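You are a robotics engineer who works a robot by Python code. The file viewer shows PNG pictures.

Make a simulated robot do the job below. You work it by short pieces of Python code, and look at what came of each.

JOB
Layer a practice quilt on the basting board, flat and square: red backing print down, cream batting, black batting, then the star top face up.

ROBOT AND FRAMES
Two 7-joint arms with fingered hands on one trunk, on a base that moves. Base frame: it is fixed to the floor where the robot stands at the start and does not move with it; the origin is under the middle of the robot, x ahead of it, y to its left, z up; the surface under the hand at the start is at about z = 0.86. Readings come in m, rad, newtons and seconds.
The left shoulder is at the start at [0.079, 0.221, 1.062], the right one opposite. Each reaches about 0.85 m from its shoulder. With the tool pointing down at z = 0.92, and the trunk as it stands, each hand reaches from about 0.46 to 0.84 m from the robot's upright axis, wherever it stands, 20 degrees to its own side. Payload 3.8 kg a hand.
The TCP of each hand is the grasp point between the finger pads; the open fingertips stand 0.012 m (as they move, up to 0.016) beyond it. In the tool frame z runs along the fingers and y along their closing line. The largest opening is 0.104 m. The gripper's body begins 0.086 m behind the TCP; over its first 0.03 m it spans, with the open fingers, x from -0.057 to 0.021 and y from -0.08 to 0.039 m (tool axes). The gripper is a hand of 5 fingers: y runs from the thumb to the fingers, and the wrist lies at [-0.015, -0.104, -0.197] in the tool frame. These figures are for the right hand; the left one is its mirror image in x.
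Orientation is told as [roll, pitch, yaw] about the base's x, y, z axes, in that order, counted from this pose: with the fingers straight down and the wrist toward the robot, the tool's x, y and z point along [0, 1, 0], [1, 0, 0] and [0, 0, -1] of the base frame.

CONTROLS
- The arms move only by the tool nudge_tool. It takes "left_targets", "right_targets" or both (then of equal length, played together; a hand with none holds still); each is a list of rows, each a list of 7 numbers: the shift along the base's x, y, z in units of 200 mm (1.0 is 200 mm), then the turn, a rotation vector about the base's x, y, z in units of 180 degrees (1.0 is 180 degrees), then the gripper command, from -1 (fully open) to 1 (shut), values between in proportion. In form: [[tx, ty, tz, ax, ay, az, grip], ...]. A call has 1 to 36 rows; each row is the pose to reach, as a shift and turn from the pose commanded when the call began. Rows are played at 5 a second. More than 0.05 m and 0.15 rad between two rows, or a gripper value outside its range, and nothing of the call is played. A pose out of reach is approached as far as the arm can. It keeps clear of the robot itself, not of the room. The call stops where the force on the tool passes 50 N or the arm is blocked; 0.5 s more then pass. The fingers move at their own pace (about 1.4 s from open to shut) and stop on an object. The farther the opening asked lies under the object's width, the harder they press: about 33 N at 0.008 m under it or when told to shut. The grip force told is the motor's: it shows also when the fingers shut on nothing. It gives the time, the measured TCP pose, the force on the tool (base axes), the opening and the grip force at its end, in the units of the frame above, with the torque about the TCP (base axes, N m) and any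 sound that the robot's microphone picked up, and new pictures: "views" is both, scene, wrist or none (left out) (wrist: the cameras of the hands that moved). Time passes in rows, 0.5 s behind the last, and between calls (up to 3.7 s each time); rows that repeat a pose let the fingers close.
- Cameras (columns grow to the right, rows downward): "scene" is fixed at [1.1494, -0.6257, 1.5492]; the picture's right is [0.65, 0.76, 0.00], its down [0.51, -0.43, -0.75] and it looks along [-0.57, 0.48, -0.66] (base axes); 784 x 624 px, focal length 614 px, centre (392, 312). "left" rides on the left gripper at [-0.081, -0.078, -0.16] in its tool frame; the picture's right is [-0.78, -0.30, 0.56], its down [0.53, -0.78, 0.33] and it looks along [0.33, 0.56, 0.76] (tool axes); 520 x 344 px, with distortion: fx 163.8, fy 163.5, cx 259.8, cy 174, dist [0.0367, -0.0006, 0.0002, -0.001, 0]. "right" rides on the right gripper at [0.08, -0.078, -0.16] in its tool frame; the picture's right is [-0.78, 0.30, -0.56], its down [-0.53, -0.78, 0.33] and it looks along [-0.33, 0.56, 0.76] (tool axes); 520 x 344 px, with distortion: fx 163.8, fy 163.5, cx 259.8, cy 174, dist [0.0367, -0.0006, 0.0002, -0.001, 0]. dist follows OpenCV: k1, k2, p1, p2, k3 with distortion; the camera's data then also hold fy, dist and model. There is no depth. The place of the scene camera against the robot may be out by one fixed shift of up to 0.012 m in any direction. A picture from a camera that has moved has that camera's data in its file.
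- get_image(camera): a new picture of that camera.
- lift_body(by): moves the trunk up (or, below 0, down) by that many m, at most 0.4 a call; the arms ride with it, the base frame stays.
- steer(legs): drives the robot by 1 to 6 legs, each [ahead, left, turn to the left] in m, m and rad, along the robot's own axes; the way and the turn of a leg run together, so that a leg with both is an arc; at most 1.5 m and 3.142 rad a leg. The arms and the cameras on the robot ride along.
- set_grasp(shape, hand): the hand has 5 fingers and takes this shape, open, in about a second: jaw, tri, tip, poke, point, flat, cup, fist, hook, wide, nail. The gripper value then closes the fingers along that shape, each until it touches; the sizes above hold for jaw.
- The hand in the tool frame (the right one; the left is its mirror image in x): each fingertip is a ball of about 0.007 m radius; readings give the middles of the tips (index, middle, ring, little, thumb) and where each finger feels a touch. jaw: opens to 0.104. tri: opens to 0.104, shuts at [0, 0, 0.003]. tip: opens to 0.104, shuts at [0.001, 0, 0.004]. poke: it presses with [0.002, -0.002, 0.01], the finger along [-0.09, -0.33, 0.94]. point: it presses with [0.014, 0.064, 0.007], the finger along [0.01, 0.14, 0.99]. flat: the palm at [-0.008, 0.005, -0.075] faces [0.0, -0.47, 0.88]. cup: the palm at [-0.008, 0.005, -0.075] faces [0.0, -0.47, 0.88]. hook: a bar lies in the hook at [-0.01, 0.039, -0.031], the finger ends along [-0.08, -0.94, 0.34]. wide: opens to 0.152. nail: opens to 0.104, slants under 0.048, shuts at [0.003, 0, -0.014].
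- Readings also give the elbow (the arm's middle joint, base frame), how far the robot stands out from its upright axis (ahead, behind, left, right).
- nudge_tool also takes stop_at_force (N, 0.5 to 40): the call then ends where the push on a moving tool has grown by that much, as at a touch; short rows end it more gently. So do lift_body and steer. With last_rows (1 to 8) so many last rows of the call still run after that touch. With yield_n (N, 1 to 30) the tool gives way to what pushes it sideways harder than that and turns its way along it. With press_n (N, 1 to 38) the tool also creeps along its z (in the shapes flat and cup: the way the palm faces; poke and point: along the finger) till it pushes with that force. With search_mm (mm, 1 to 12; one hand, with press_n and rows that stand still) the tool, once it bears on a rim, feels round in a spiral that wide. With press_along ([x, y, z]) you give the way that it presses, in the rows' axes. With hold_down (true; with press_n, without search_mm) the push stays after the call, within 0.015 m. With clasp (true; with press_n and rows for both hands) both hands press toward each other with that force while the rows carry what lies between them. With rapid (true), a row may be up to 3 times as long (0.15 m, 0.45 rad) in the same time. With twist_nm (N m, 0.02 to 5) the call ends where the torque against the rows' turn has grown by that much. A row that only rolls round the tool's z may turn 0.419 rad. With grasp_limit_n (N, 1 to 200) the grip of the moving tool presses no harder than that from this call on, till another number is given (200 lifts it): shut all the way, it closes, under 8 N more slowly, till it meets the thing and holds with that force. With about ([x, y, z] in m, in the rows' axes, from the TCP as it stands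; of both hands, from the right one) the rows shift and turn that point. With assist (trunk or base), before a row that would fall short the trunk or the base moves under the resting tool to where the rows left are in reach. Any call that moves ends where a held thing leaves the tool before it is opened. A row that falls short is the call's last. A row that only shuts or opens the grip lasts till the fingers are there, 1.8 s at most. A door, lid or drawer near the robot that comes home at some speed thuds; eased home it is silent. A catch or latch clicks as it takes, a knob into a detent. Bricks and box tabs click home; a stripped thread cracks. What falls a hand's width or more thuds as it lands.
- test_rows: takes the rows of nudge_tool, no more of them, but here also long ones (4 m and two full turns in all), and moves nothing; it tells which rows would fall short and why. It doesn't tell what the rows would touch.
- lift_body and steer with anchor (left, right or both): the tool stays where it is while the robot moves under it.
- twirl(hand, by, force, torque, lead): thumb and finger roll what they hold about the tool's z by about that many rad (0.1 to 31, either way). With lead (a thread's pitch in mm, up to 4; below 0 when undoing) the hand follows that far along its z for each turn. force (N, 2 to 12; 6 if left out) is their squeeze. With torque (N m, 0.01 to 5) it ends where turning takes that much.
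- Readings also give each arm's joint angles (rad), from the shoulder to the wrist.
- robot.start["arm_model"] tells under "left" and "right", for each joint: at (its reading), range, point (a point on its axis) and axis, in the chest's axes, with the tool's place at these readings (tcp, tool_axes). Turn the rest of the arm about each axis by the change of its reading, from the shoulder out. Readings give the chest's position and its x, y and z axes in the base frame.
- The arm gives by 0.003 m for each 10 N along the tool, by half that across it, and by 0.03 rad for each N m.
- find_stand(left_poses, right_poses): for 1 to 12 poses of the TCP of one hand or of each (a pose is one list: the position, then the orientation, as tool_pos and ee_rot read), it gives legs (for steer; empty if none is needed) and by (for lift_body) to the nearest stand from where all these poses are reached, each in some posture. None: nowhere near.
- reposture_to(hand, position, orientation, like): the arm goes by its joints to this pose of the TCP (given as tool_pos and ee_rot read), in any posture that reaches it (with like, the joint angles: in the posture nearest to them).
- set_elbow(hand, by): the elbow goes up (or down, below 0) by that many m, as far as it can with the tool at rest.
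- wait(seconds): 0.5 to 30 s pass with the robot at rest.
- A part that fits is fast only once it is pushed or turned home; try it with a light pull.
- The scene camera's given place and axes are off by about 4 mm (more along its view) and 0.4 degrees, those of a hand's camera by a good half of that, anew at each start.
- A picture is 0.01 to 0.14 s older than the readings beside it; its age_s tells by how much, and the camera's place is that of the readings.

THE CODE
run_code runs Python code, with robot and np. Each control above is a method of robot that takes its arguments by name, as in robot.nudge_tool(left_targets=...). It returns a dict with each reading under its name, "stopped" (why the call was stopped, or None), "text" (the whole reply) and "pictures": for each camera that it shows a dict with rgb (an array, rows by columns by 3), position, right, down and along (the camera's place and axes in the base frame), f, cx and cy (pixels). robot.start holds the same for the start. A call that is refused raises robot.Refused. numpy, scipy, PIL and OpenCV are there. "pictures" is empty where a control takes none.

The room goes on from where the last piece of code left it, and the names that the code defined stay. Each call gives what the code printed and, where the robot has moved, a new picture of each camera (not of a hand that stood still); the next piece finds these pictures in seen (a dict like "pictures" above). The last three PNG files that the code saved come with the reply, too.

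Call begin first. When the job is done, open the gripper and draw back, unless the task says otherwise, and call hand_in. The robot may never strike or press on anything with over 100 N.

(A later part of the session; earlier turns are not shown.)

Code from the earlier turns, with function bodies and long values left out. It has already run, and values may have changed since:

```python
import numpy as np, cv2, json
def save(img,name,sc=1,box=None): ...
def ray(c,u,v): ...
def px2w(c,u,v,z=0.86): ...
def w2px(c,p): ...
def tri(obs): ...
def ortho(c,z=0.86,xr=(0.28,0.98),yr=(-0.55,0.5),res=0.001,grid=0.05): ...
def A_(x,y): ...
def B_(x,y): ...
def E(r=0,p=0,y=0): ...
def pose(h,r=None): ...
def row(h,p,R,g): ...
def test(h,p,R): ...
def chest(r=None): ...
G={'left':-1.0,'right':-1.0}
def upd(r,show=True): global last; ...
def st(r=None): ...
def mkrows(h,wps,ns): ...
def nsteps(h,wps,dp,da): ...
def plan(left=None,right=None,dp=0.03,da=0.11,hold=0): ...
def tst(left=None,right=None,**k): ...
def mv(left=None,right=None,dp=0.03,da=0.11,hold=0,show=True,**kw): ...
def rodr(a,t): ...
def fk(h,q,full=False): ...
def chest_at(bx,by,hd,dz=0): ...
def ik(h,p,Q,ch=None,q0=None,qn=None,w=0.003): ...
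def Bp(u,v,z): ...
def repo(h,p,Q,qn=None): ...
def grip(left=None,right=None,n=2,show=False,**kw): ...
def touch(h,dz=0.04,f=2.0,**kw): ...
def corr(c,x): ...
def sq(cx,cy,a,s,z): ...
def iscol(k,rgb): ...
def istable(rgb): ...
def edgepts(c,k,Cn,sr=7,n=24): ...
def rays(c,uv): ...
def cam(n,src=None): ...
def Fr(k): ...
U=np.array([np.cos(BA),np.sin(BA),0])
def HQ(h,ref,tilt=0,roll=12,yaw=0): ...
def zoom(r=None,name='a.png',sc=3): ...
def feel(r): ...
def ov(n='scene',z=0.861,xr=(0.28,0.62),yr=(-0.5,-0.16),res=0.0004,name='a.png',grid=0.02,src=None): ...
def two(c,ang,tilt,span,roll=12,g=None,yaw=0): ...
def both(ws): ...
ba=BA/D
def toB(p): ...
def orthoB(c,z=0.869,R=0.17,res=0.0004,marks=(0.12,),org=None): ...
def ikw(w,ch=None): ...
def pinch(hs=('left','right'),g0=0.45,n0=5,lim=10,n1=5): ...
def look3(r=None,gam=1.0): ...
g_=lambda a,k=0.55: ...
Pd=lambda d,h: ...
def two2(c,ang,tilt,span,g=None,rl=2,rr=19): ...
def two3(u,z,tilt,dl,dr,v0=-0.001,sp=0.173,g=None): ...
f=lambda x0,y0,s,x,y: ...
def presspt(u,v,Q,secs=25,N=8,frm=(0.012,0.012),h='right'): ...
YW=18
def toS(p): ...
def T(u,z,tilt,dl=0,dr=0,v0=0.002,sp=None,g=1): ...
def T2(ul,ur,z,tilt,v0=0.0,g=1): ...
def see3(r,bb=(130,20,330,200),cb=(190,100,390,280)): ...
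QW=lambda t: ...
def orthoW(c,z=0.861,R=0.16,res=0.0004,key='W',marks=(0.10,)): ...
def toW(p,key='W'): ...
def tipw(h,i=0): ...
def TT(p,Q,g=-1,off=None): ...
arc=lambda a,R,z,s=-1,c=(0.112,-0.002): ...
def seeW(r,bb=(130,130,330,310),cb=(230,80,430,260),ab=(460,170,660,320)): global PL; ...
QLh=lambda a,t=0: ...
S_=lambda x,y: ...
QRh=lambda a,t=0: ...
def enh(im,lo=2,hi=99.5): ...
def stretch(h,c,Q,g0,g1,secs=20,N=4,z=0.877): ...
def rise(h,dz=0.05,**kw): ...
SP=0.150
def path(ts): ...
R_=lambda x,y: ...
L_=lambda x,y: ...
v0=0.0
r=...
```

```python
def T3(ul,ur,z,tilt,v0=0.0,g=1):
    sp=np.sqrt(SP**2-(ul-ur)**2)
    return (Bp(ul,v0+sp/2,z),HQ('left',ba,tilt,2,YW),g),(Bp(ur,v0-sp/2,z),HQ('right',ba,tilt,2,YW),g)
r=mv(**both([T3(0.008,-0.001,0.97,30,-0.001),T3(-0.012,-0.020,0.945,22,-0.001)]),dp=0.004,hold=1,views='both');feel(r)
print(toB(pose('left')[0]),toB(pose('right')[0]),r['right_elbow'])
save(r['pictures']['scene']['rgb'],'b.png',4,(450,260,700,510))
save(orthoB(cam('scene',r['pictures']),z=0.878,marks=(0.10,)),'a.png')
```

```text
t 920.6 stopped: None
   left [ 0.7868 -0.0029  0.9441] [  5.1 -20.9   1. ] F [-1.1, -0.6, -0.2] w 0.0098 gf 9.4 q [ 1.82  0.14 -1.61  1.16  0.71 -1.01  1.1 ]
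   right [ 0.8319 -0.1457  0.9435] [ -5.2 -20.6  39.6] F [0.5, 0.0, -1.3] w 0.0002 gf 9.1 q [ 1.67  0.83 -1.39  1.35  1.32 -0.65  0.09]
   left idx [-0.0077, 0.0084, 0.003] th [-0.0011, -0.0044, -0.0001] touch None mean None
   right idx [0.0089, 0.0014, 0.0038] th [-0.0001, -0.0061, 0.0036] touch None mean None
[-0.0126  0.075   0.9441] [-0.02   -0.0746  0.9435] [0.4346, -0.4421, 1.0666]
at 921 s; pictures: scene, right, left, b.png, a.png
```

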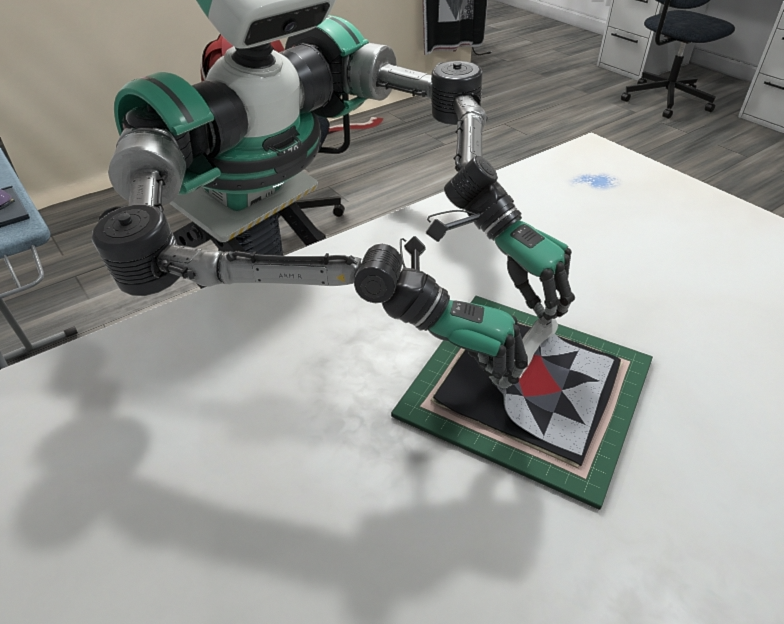

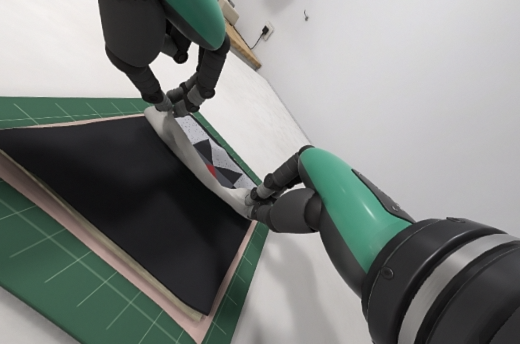

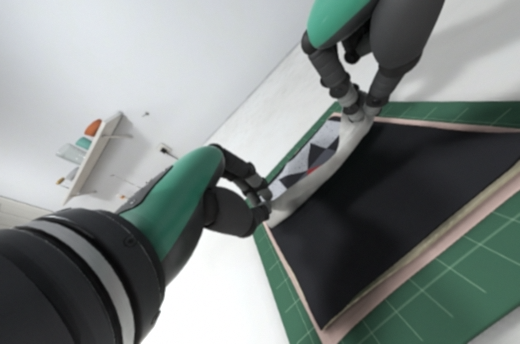

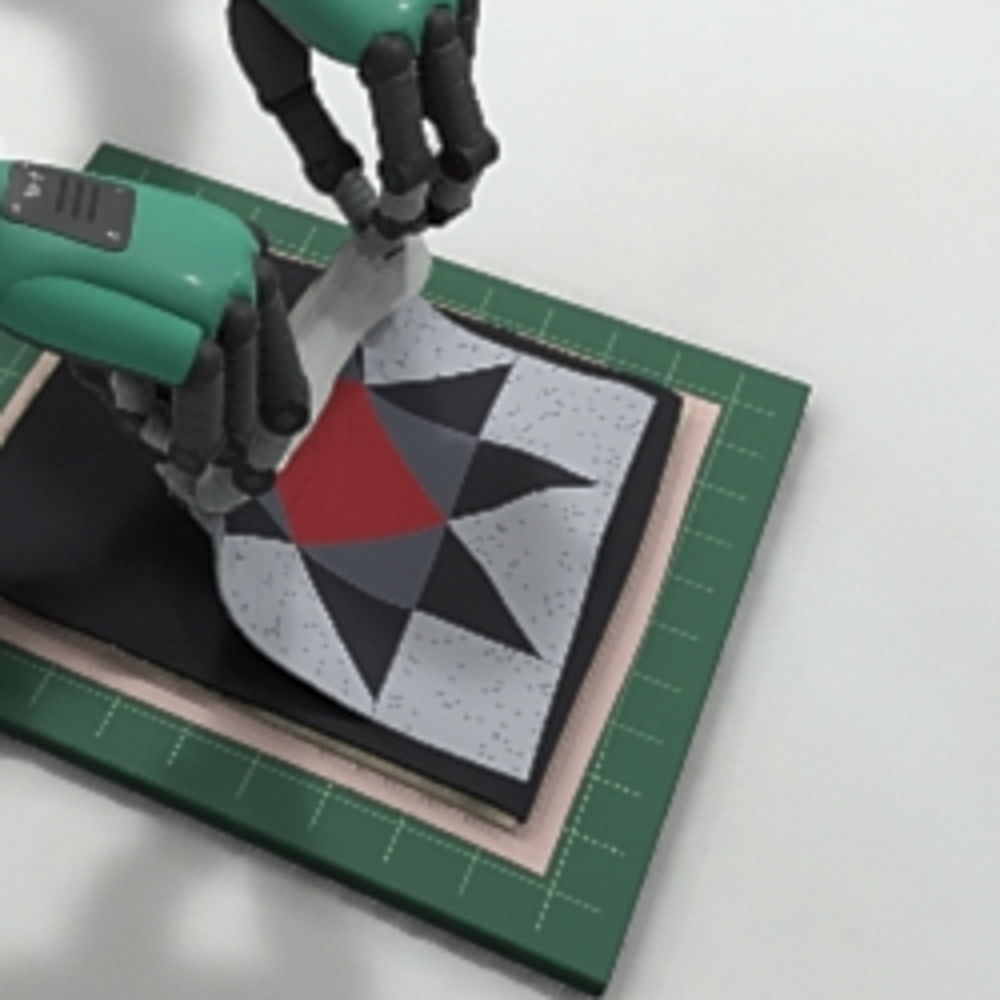

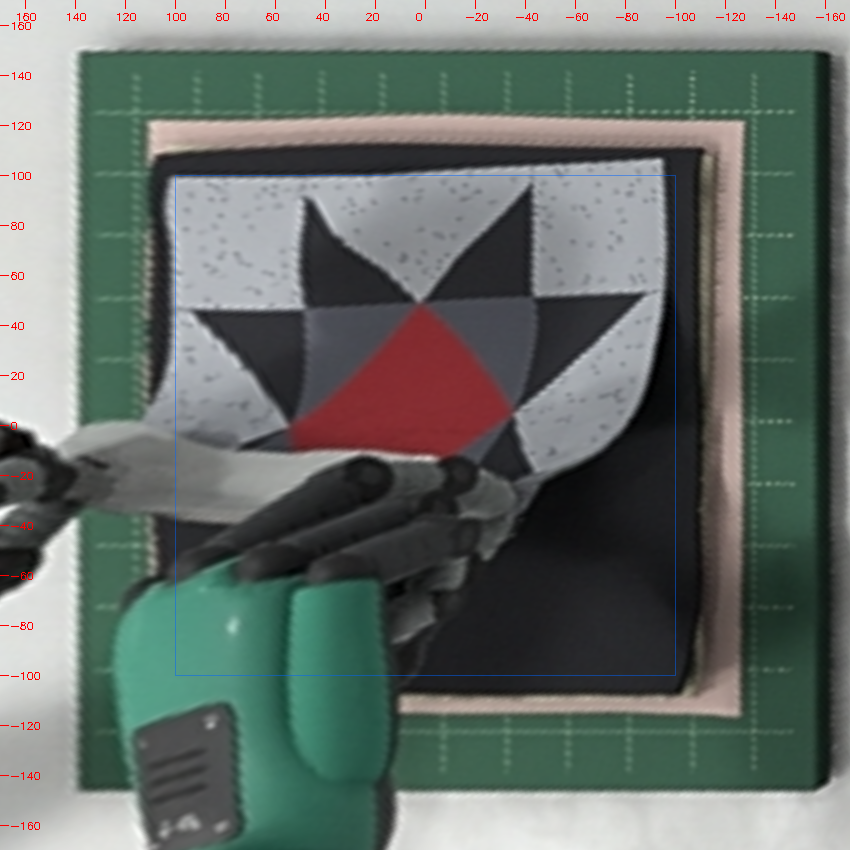

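```python
r=mv(**both([T3(-0.027,-0.037,0.922,12,-0.001),T3(-0.038,-0.048,0.904,2,-0.001)]),dp=0.003,hold=1,views='both');feel(r)
print(toB(pose('left')[0]),toB(pose('right')[0]),r['right_elbow'])
look3(r)
save(orthoB(cam('scene',r['pictures']),z=0.878,marks=(0.10,)),'a.png')
```

```text
t 924.7 stopped: None
   left [ 0.7647 -0.0134  0.9056] [-1.3 -1.5  2.3] F [1.0, -0.8, 1.4] w 0.0098 gf 9.5 q [ 1.76  0.04 -1.49  0.92  1.06 -1.11  0.8 ]
   right [ 0.805  -0.1555  0.9032] [ 1.4 -2.1 38.3] F [0.8, 0.2, 0.8] w 0.0002 gf 8.8 q [ 1.7   0.72 -1.39  1.16  1.5  -0.98 -0.03]
   left idx [-0.0077, 0.0084, 0.003] th [-0.0011, -0.0044, -0.0001] touch None mean None
   right idx [0.0089, 0.0014, 0.0038] th [-0.0001, -0.0061, 0.0036] touch None mean None
[-0.0369  0.0728  0.9056] [-0.0486 -0.0744  0.9032] [0.4498, -0.4139, 1.0753]
at 925 s; pictures: scene, right, left, b.png, c.png, a.png
```

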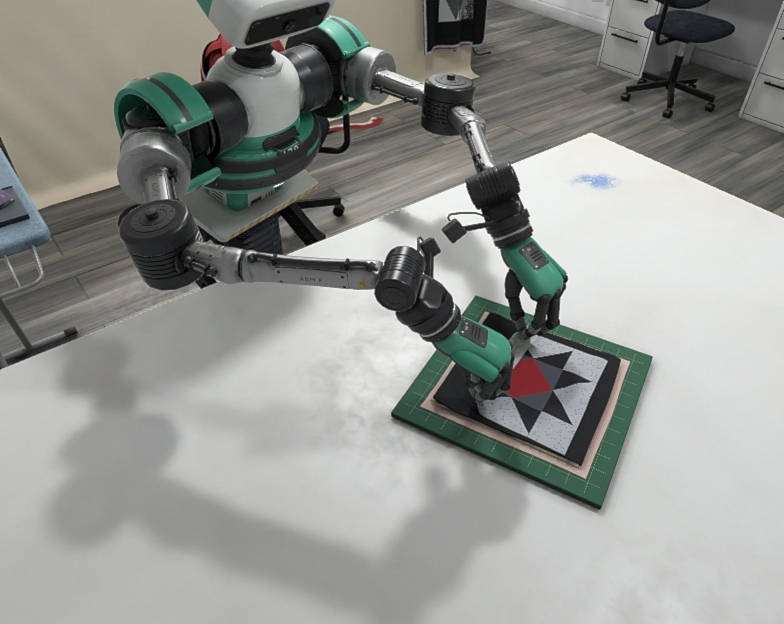

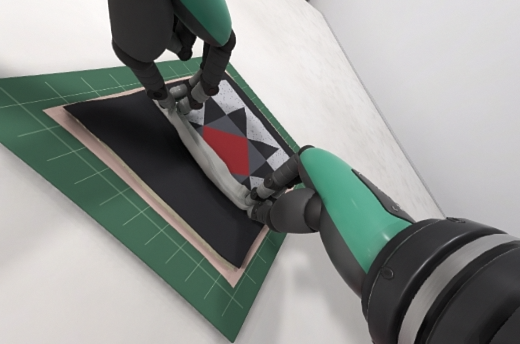

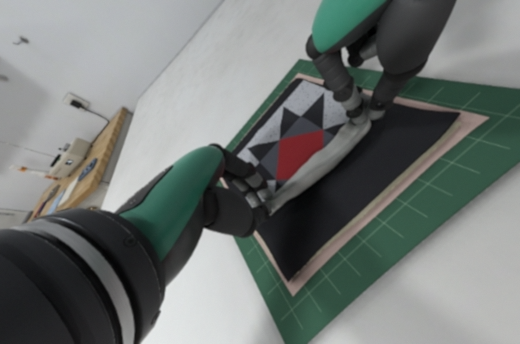

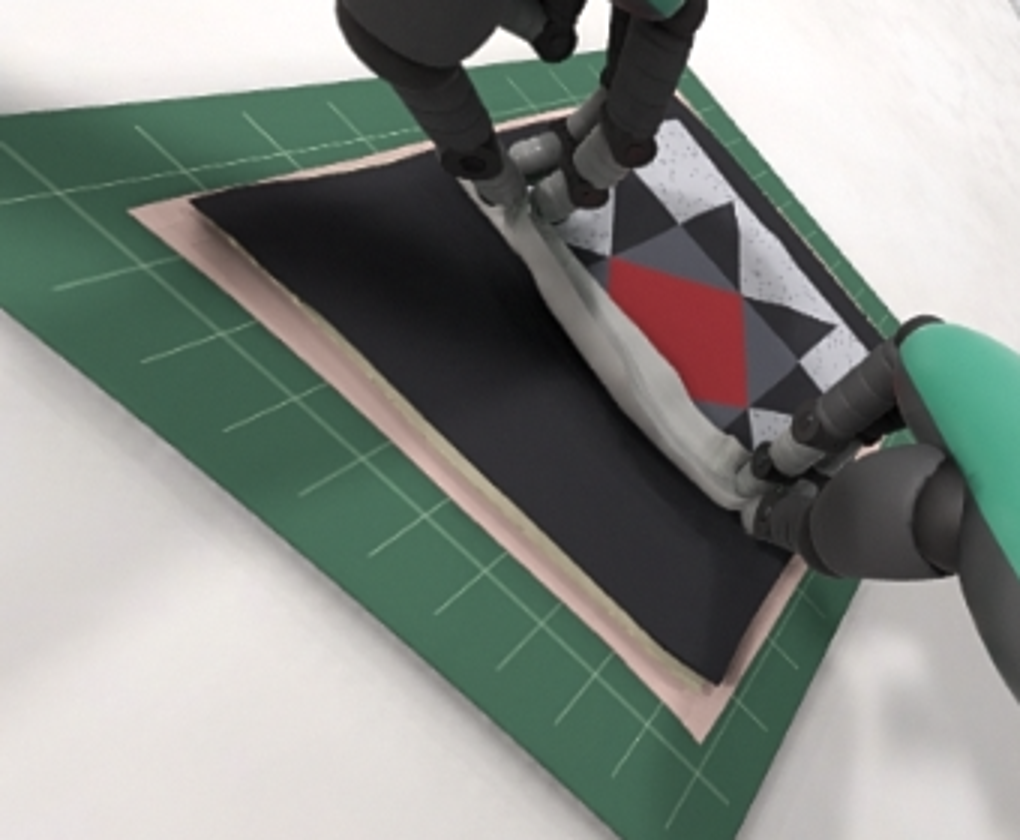

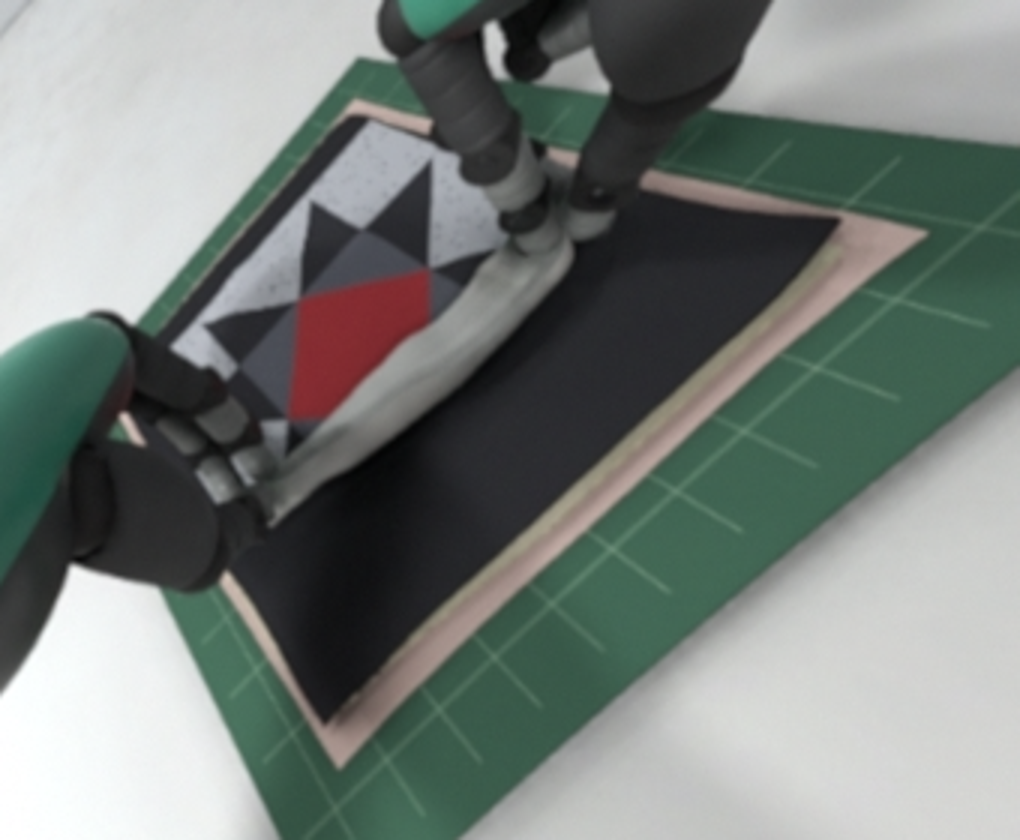

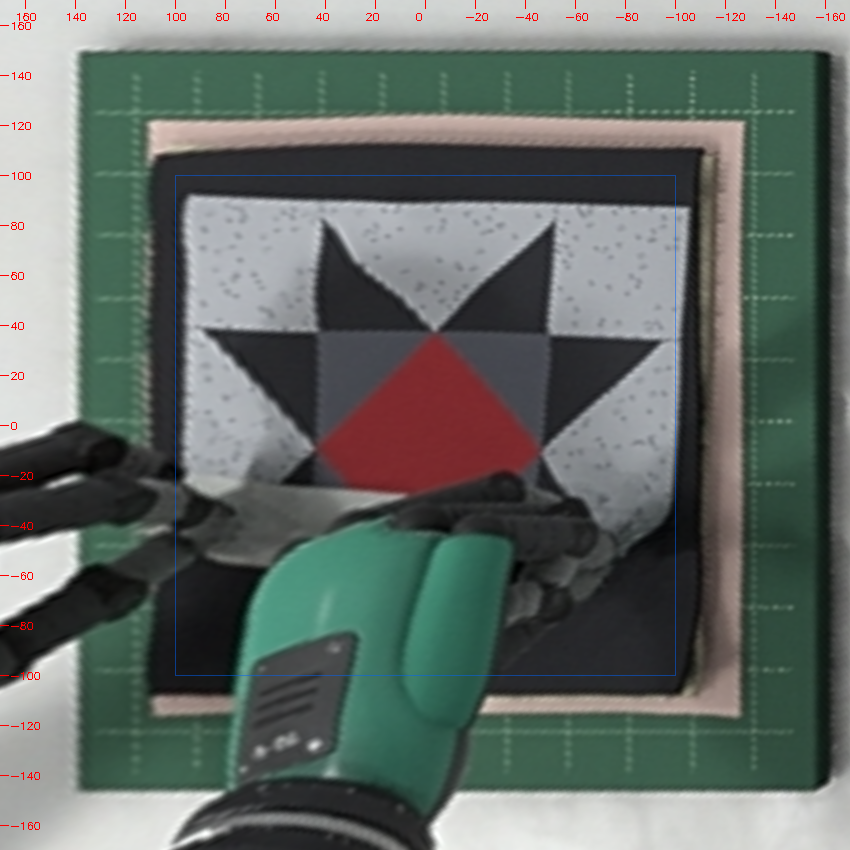

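```python
v0=0.0
r=mv(**both([T3(-0.02,-0.027,0.935,14),T3(0.005,0.0,0.98,28),T2(0.04,0.038,1.025,40)]),dp=0.008,hold=0,show=False)
r=mv(**both([T2(0.085,0.083,1.058,46),T2(0.124,0.116,1.056,49,v0)]),dp=0.006,hold=4,show=False)
r=mv(**both([T2(0.124,0.116,1.039,49,v0),T2(0.111,0.105,1.037,48,v0),T2(0.086,0.080,1.033,45,v0),T2(0.069,0.061,1.024,42,v0),T2(0.051,0.043,1.012,40,v0),T2(0.035,0.027,0.997,37,v0)]),dp=0.004,hold=0,show=False)
r=mv(**both([T3(0.012,0.001,0.97,30,0),T3(-0.008,-0.018,0.945,22,0)]),dp=0.004,hold=1,views='both');feel(r)
print(toB(pose('left')[0]),toB(pose('right')[0]))
save(r['pictures']['scene']['rgb'],'b.png',4,(450,260,700,510))
save(orthoB(cam('scene',r['pictures']),z=0.878,marks=(0.10,)),'a.png')
```

```text
t 945.3 stopped: None
   left [ 0.7895 -0.0029  0.9422] [  4.9 -20.7   1.2] F [0.1, 0.6, 0.0] w 0.0098 gf 8.9 q [ 1.78  0.13 -1.54  1.14  0.67 -1.03  1.05]
   right [ 0.8334 -0.1433  0.945 ] [ -4.8 -20.7  39.6] F [0.6, 0.4, -0.7] w 0.0002 gf 9.2 q [ 1.64  0.82 -1.33  1.34  1.3  -0.68  0.08]
   left idx [-0.0077, 0.0084, 0.003] th [-0.0011, -0.0044, -0.0001] touch None mean None
   right idx [0.0089, 0.0014, 0.0038] th [-0.0001, -0.0061, 0.0036] touch None mean None
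[-0.01    0.074   0.9422] [-0.0178 -0.0729  0.945 ]
at 945 s; pictures: scene, right, left, b.png, a.png
```

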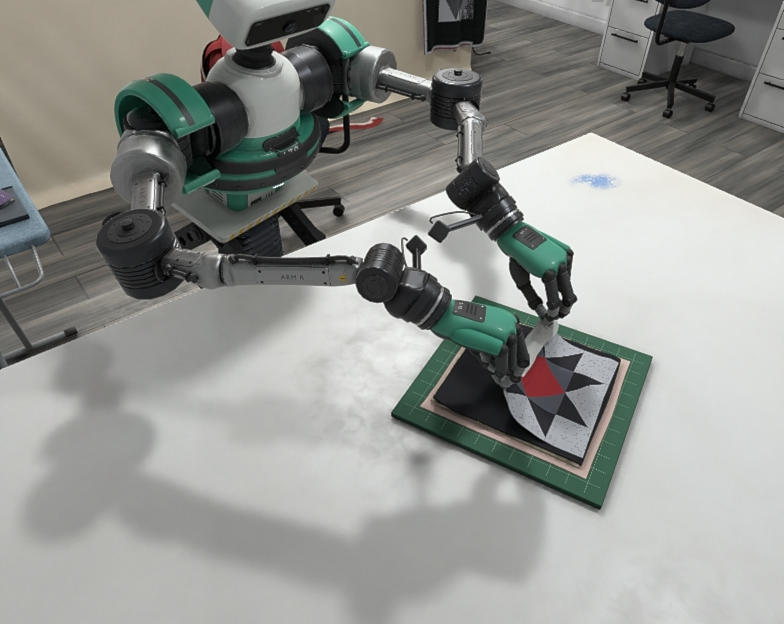

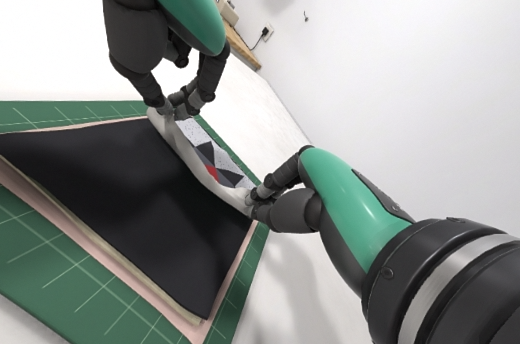

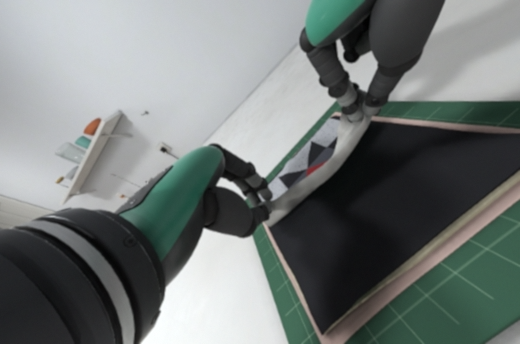

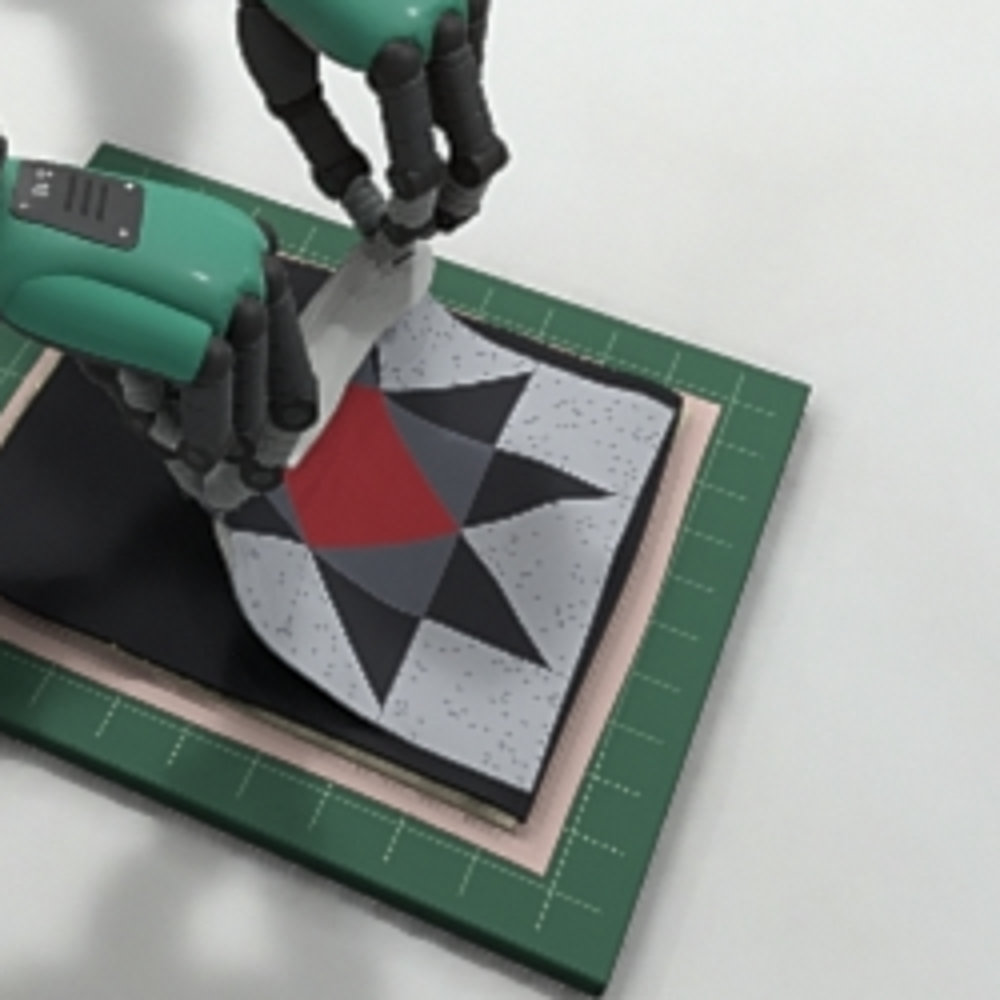

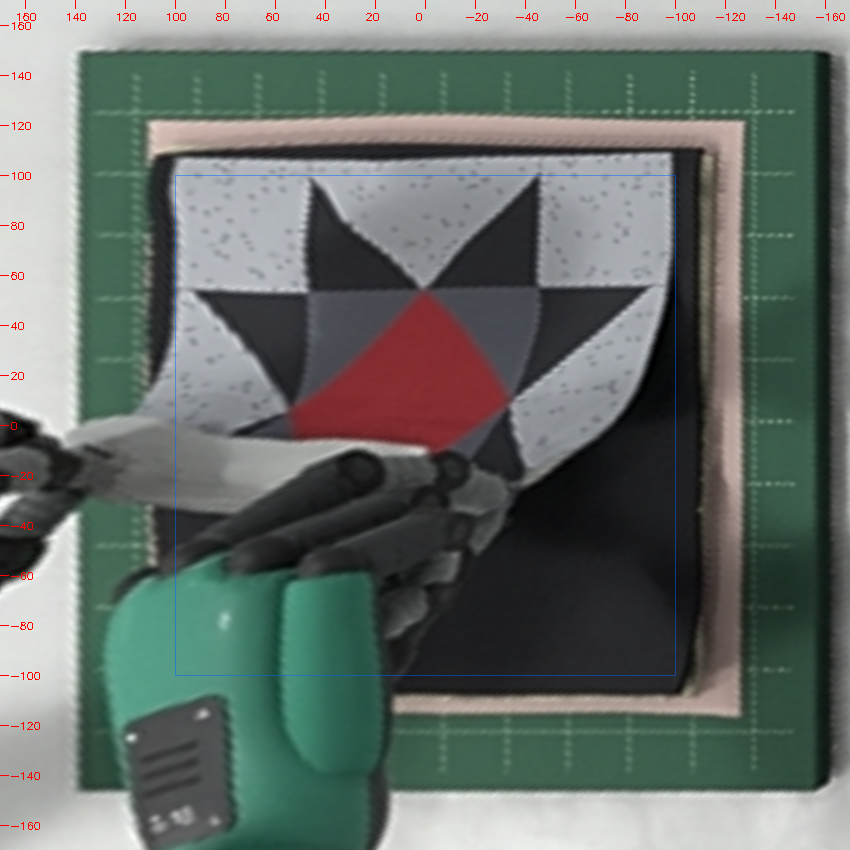

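```python
r=mv(**both([T3(-0.017,-0.024,0.922,12,0),T3(-0.024,-0.030,0.904,2,0)]),dp=0.003,hold=1,views='both');feel(r)
print(toB(pose('left')[0]),toB(pose('right')[0]))
look3(r)
save(orthoB(cam('scene',r['pictures']),z=0.878,marks=(0.10,)),'a.png')
```

```text
t 948.9 stopped: None
   left [ 0.7776 -0.0066  0.9064] [-1.3 -1.9  2.4] F [0.9, 0.4, 0.0] w 0.0098 gf 8.5 q [ 1.74  0.   -1.42  0.83  1.02 -1.1   0.73]
   right [ 0.8223 -0.1502  0.9031] [ 1.  -2.  38.7] F [0.2, 0.0, -0.7] w 0.0002 gf 8.8 q [ 1.68  0.64 -1.34  1.03  1.49 -1.   -0.09]
   left idx [-0.0077, 0.0084, 0.003] th [-0.0011, -0.0044, -0.0001] touch None mean None
   right idx [0.0089, 0.0014, 0.0038] th [-0.0001, -0.0061, 0.0036] touch None mean None
[-0.0225  0.0747  0.9064] [-0.0306 -0.0755  0.9031]
at 949 s; pictures: scene, right, left, b.png, c.png, a.png
```

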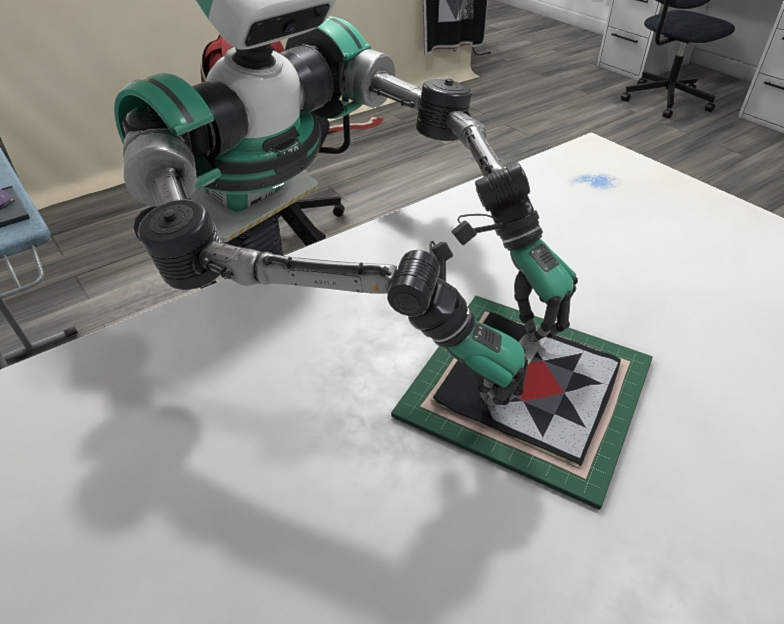

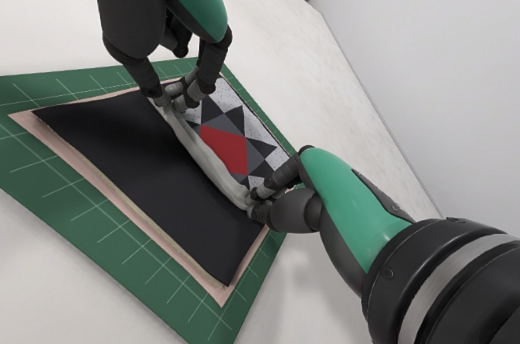

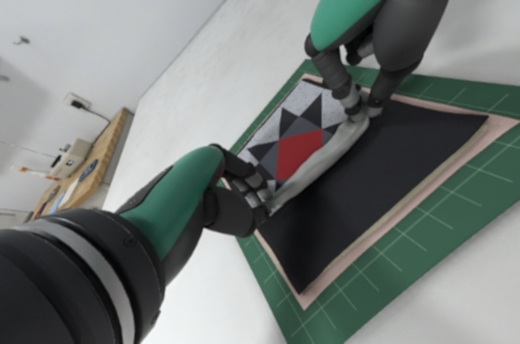

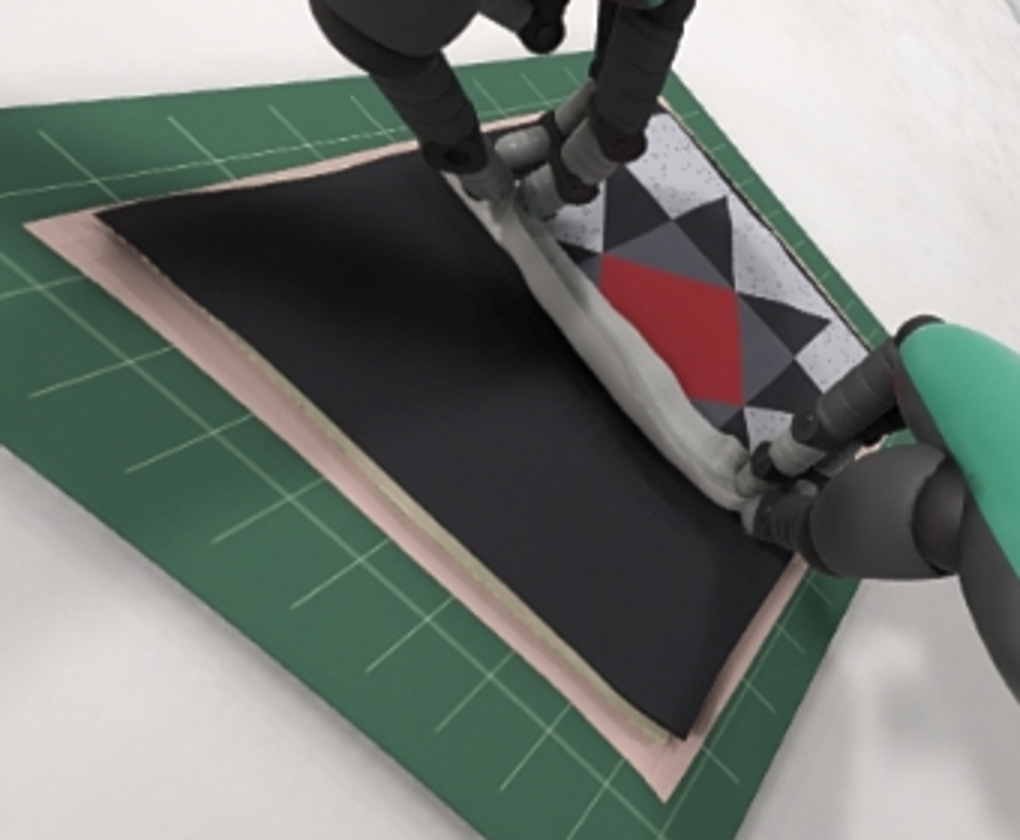

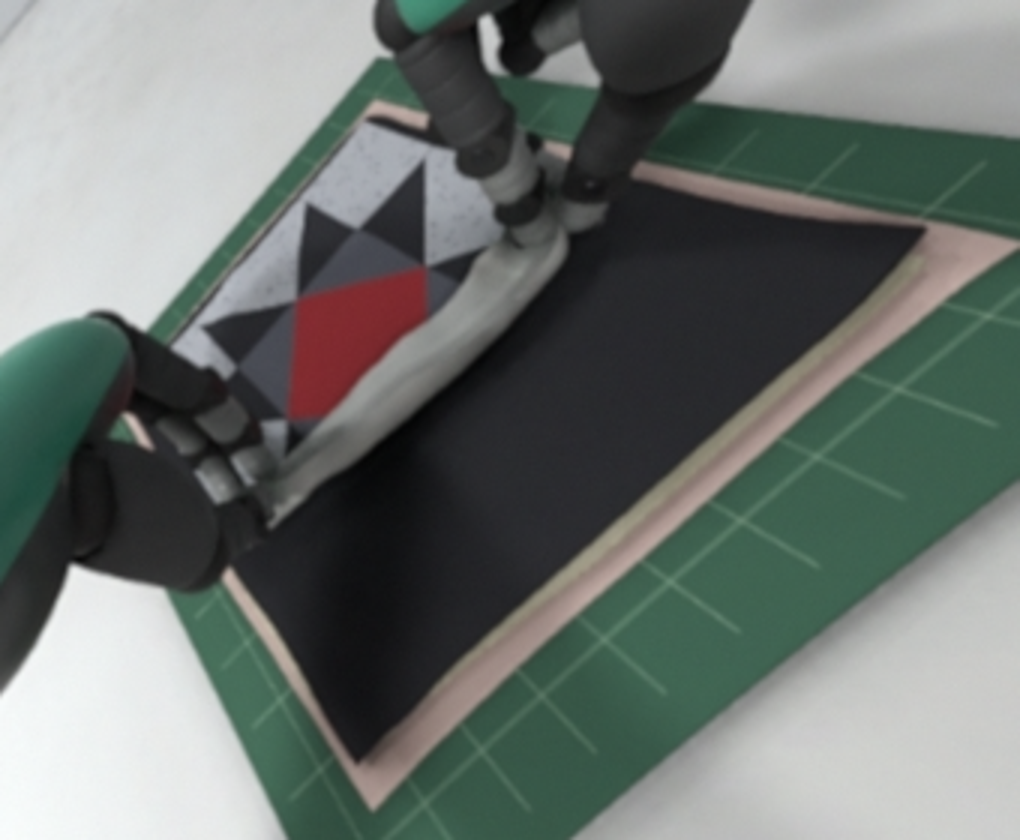

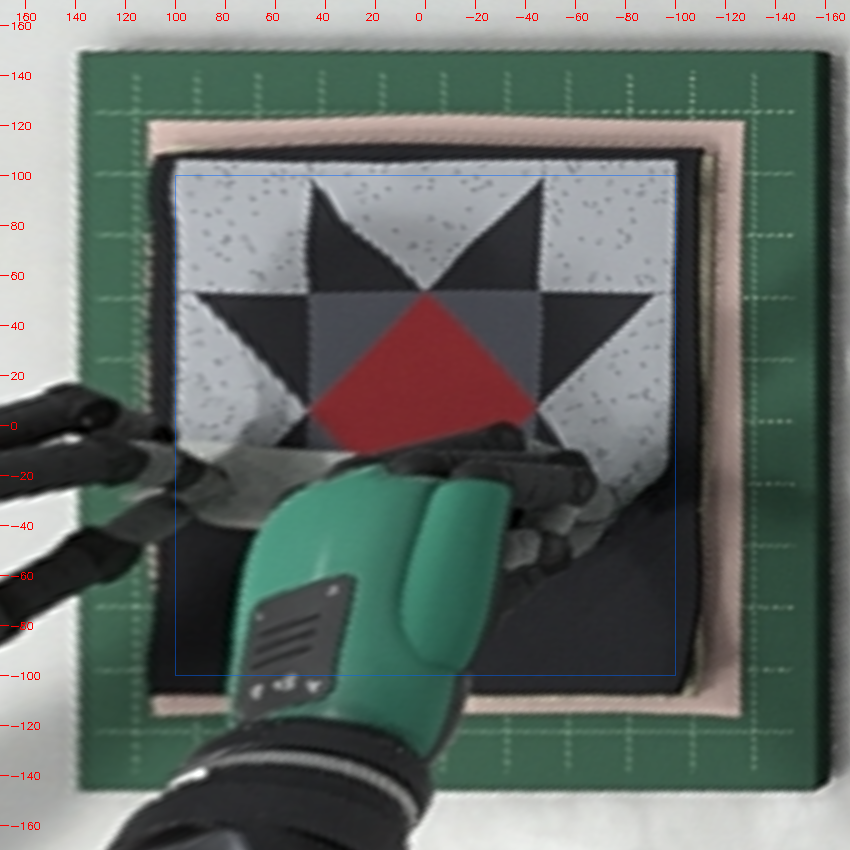

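```python
r=mv(**both([T3(-0.0275,-0.0335,0.904,2,0.0005)]),dp=0.002,hold=2,show=False)
r=mv(**both([T3(-0.022,-0.028,0.914,0,0.0005)]),dp=0.003,hold=1,show=False)
b=-0.012*U/0.2
rows=[[*(b*t+[0,0,0.004*t/0.2]),0,0,0,0.2] for t in (0.05,0.3,0.65,1,1,1)]
r=upd(robot.nudge_tool(left_targets=rows,right_targets=rows));G['left']=G['right']=0.2
r=mv(**both([T3(-0.036,-0.042,0.965,3,0,g=0.2)]),dp=0.008,hold=0,show=False)
r=mv(**both([T(-0.13,0.96,8,0,0,0,sp=0.19,g=0.2)]),dp=0.02,hold=1,views='both')
look3(r)
save(g_(r['pictures']['scene']['rgb'],0.8),'a.png',5,(410,290,640,480))
```

```text
t 953.6 stopped: None
   left [ 0.7692 -0.0095  0.9189] [-2.3 -0.1  2.3] F [-0.1, 0.0, -0.5] w 0.0416 gf 0.0 q [ 1.78  0.02 -1.43  0.86  1.08 -1.14  0.74]
   right [ 0.8141 -0.1523  0.9181] [ 2.2 -0.1 38.3] F [0.5, -0.9, 0.1] w 0.0409 gf 0.1 q [ 1.73  0.65 -1.37  1.04  1.53 -1.05 -0.08]
t 956.8 stopped: None
   left [ 0.6698 -0.024   0.9605] [ 0.5 -7.6  2.5] F [-0.4, 0.3, 0.2] w 0.0416 gf 0.0 q [ 1.81  0.31 -1.45  1.58  0.9  -1.35  1.13]
   right [ 0.7373 -0.203   0.9581] [-0.1 -7.8 38.6] F [0.2, -0.3, 0.3] w 0.0409 gf 0.0 q [ 1.69  1.07 -1.29  1.65  1.44 -0.99  0.13]
at 957 s; pictures: scene, right, left, b.png, c.png, a.png
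```

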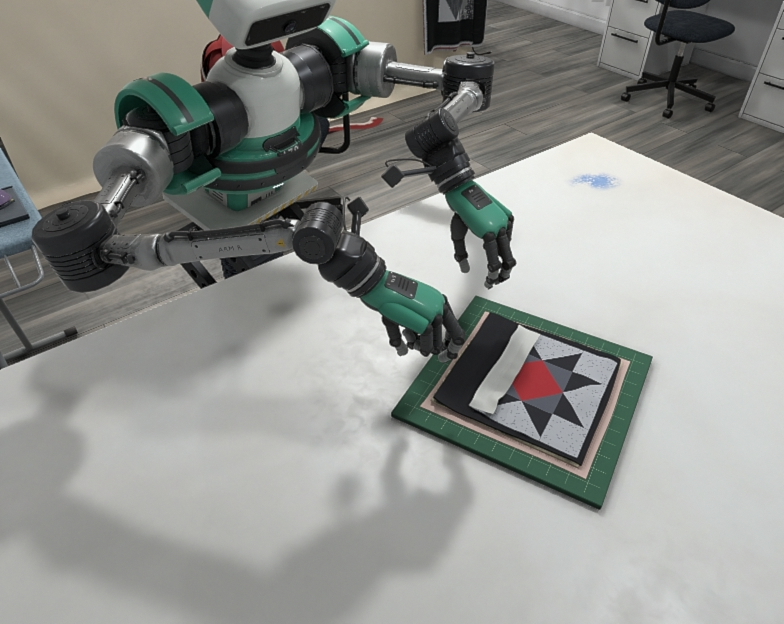

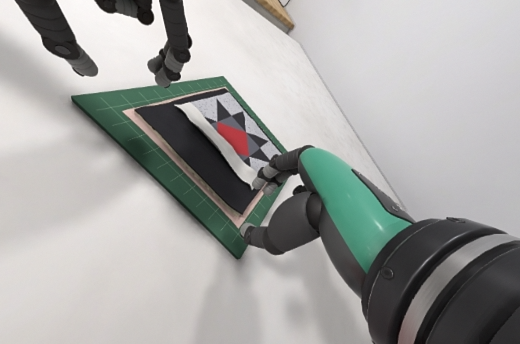

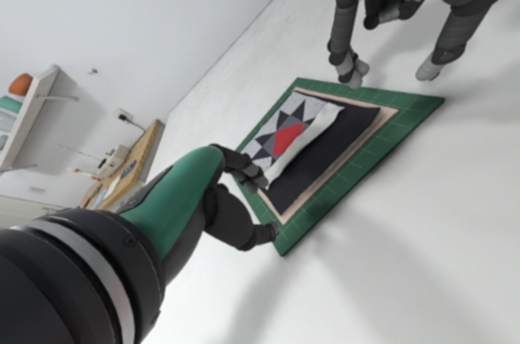

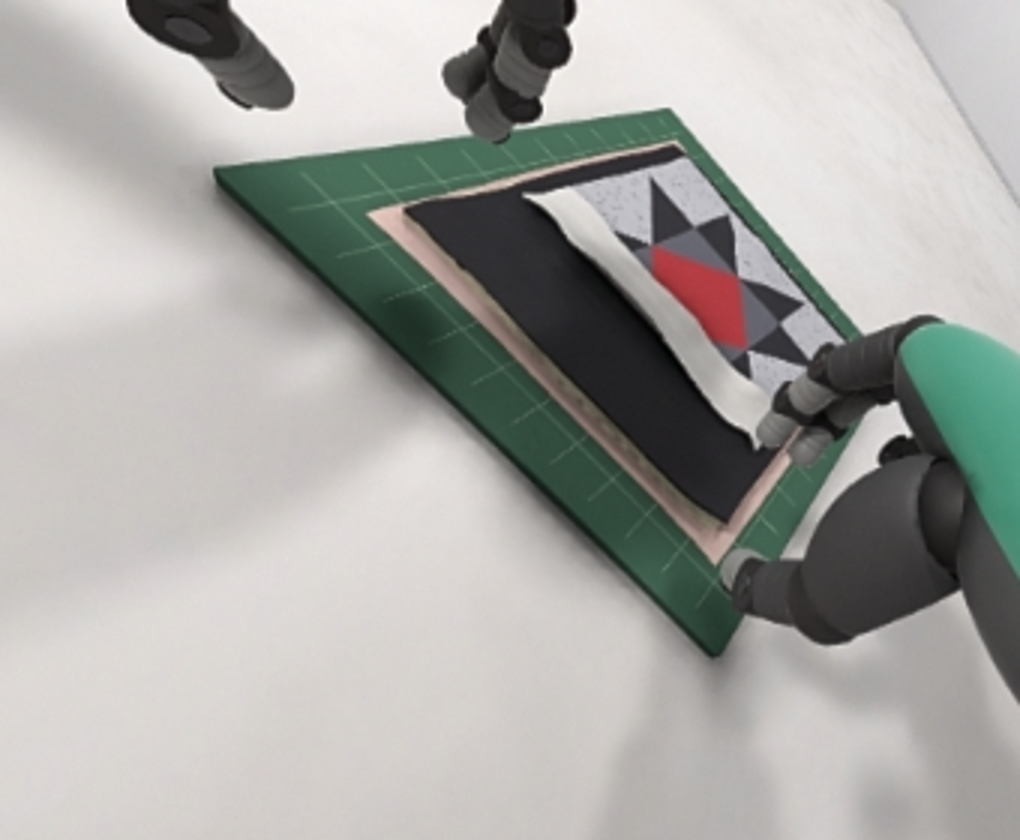

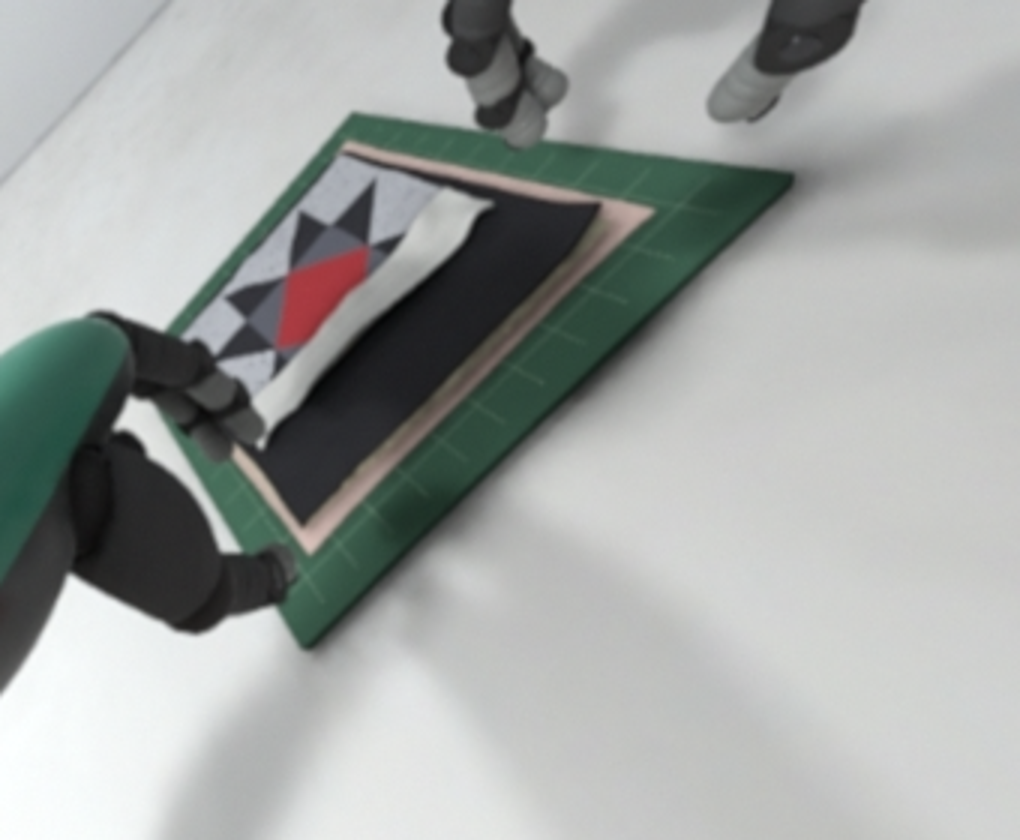

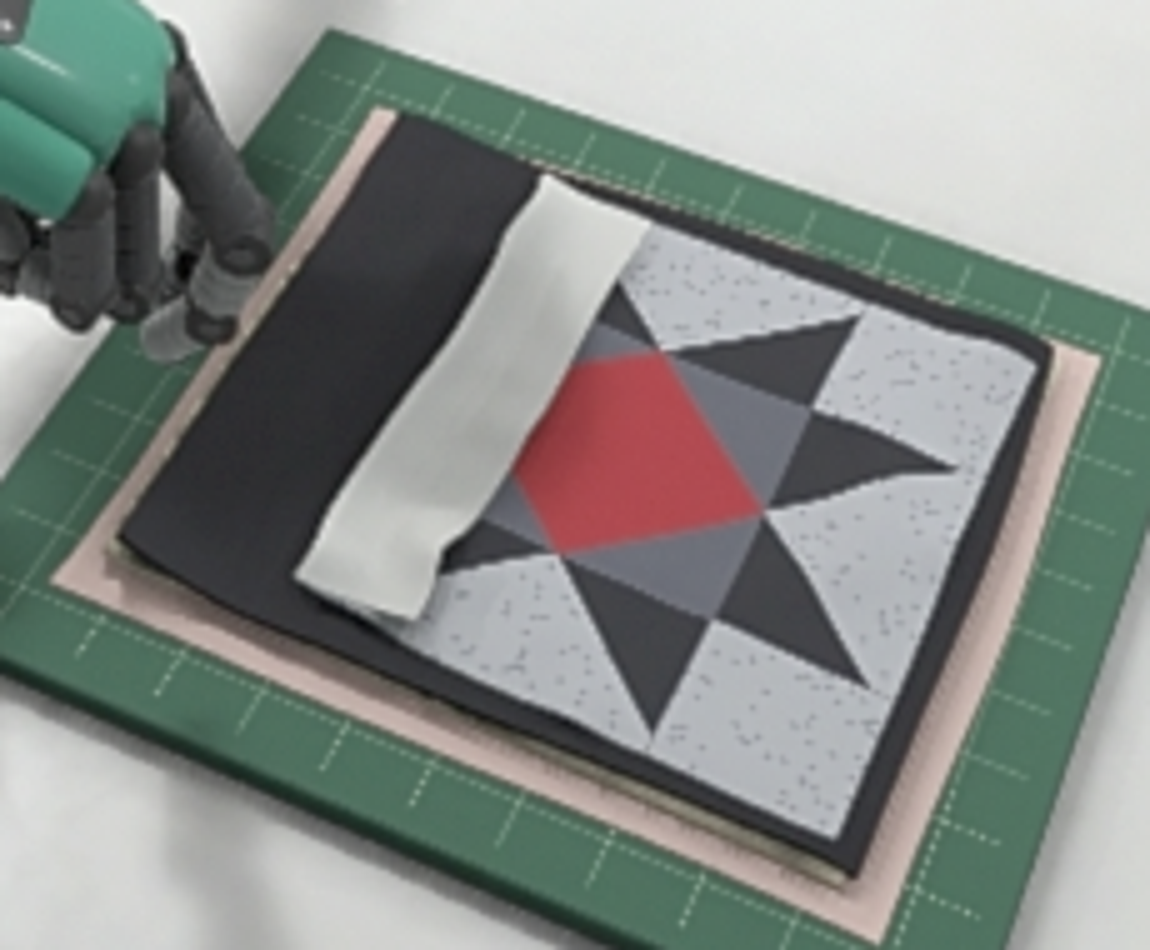

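```python
import inspect
r=robot.get_image(camera='scene')
print(r.keys())
```

```text
dict_keys(['stopped', 'text', 'taken', 'pictures'])
at 957 s; pictures: none, as the robot has not moved
```

```python
c=cam('scene',r['pictures'])
save(orthoB(c,z=0.878,marks=(0.10,)),'a.png',1)
save(g_(r['pictures']['scene']['rgb'],0.8),'b.png',4,(410,290,640,480))
save(r['pictures']['scene']['rgb'],'c.png',1)
```

```text
at 957 s; pictures: a.png, b.png, c.png
```

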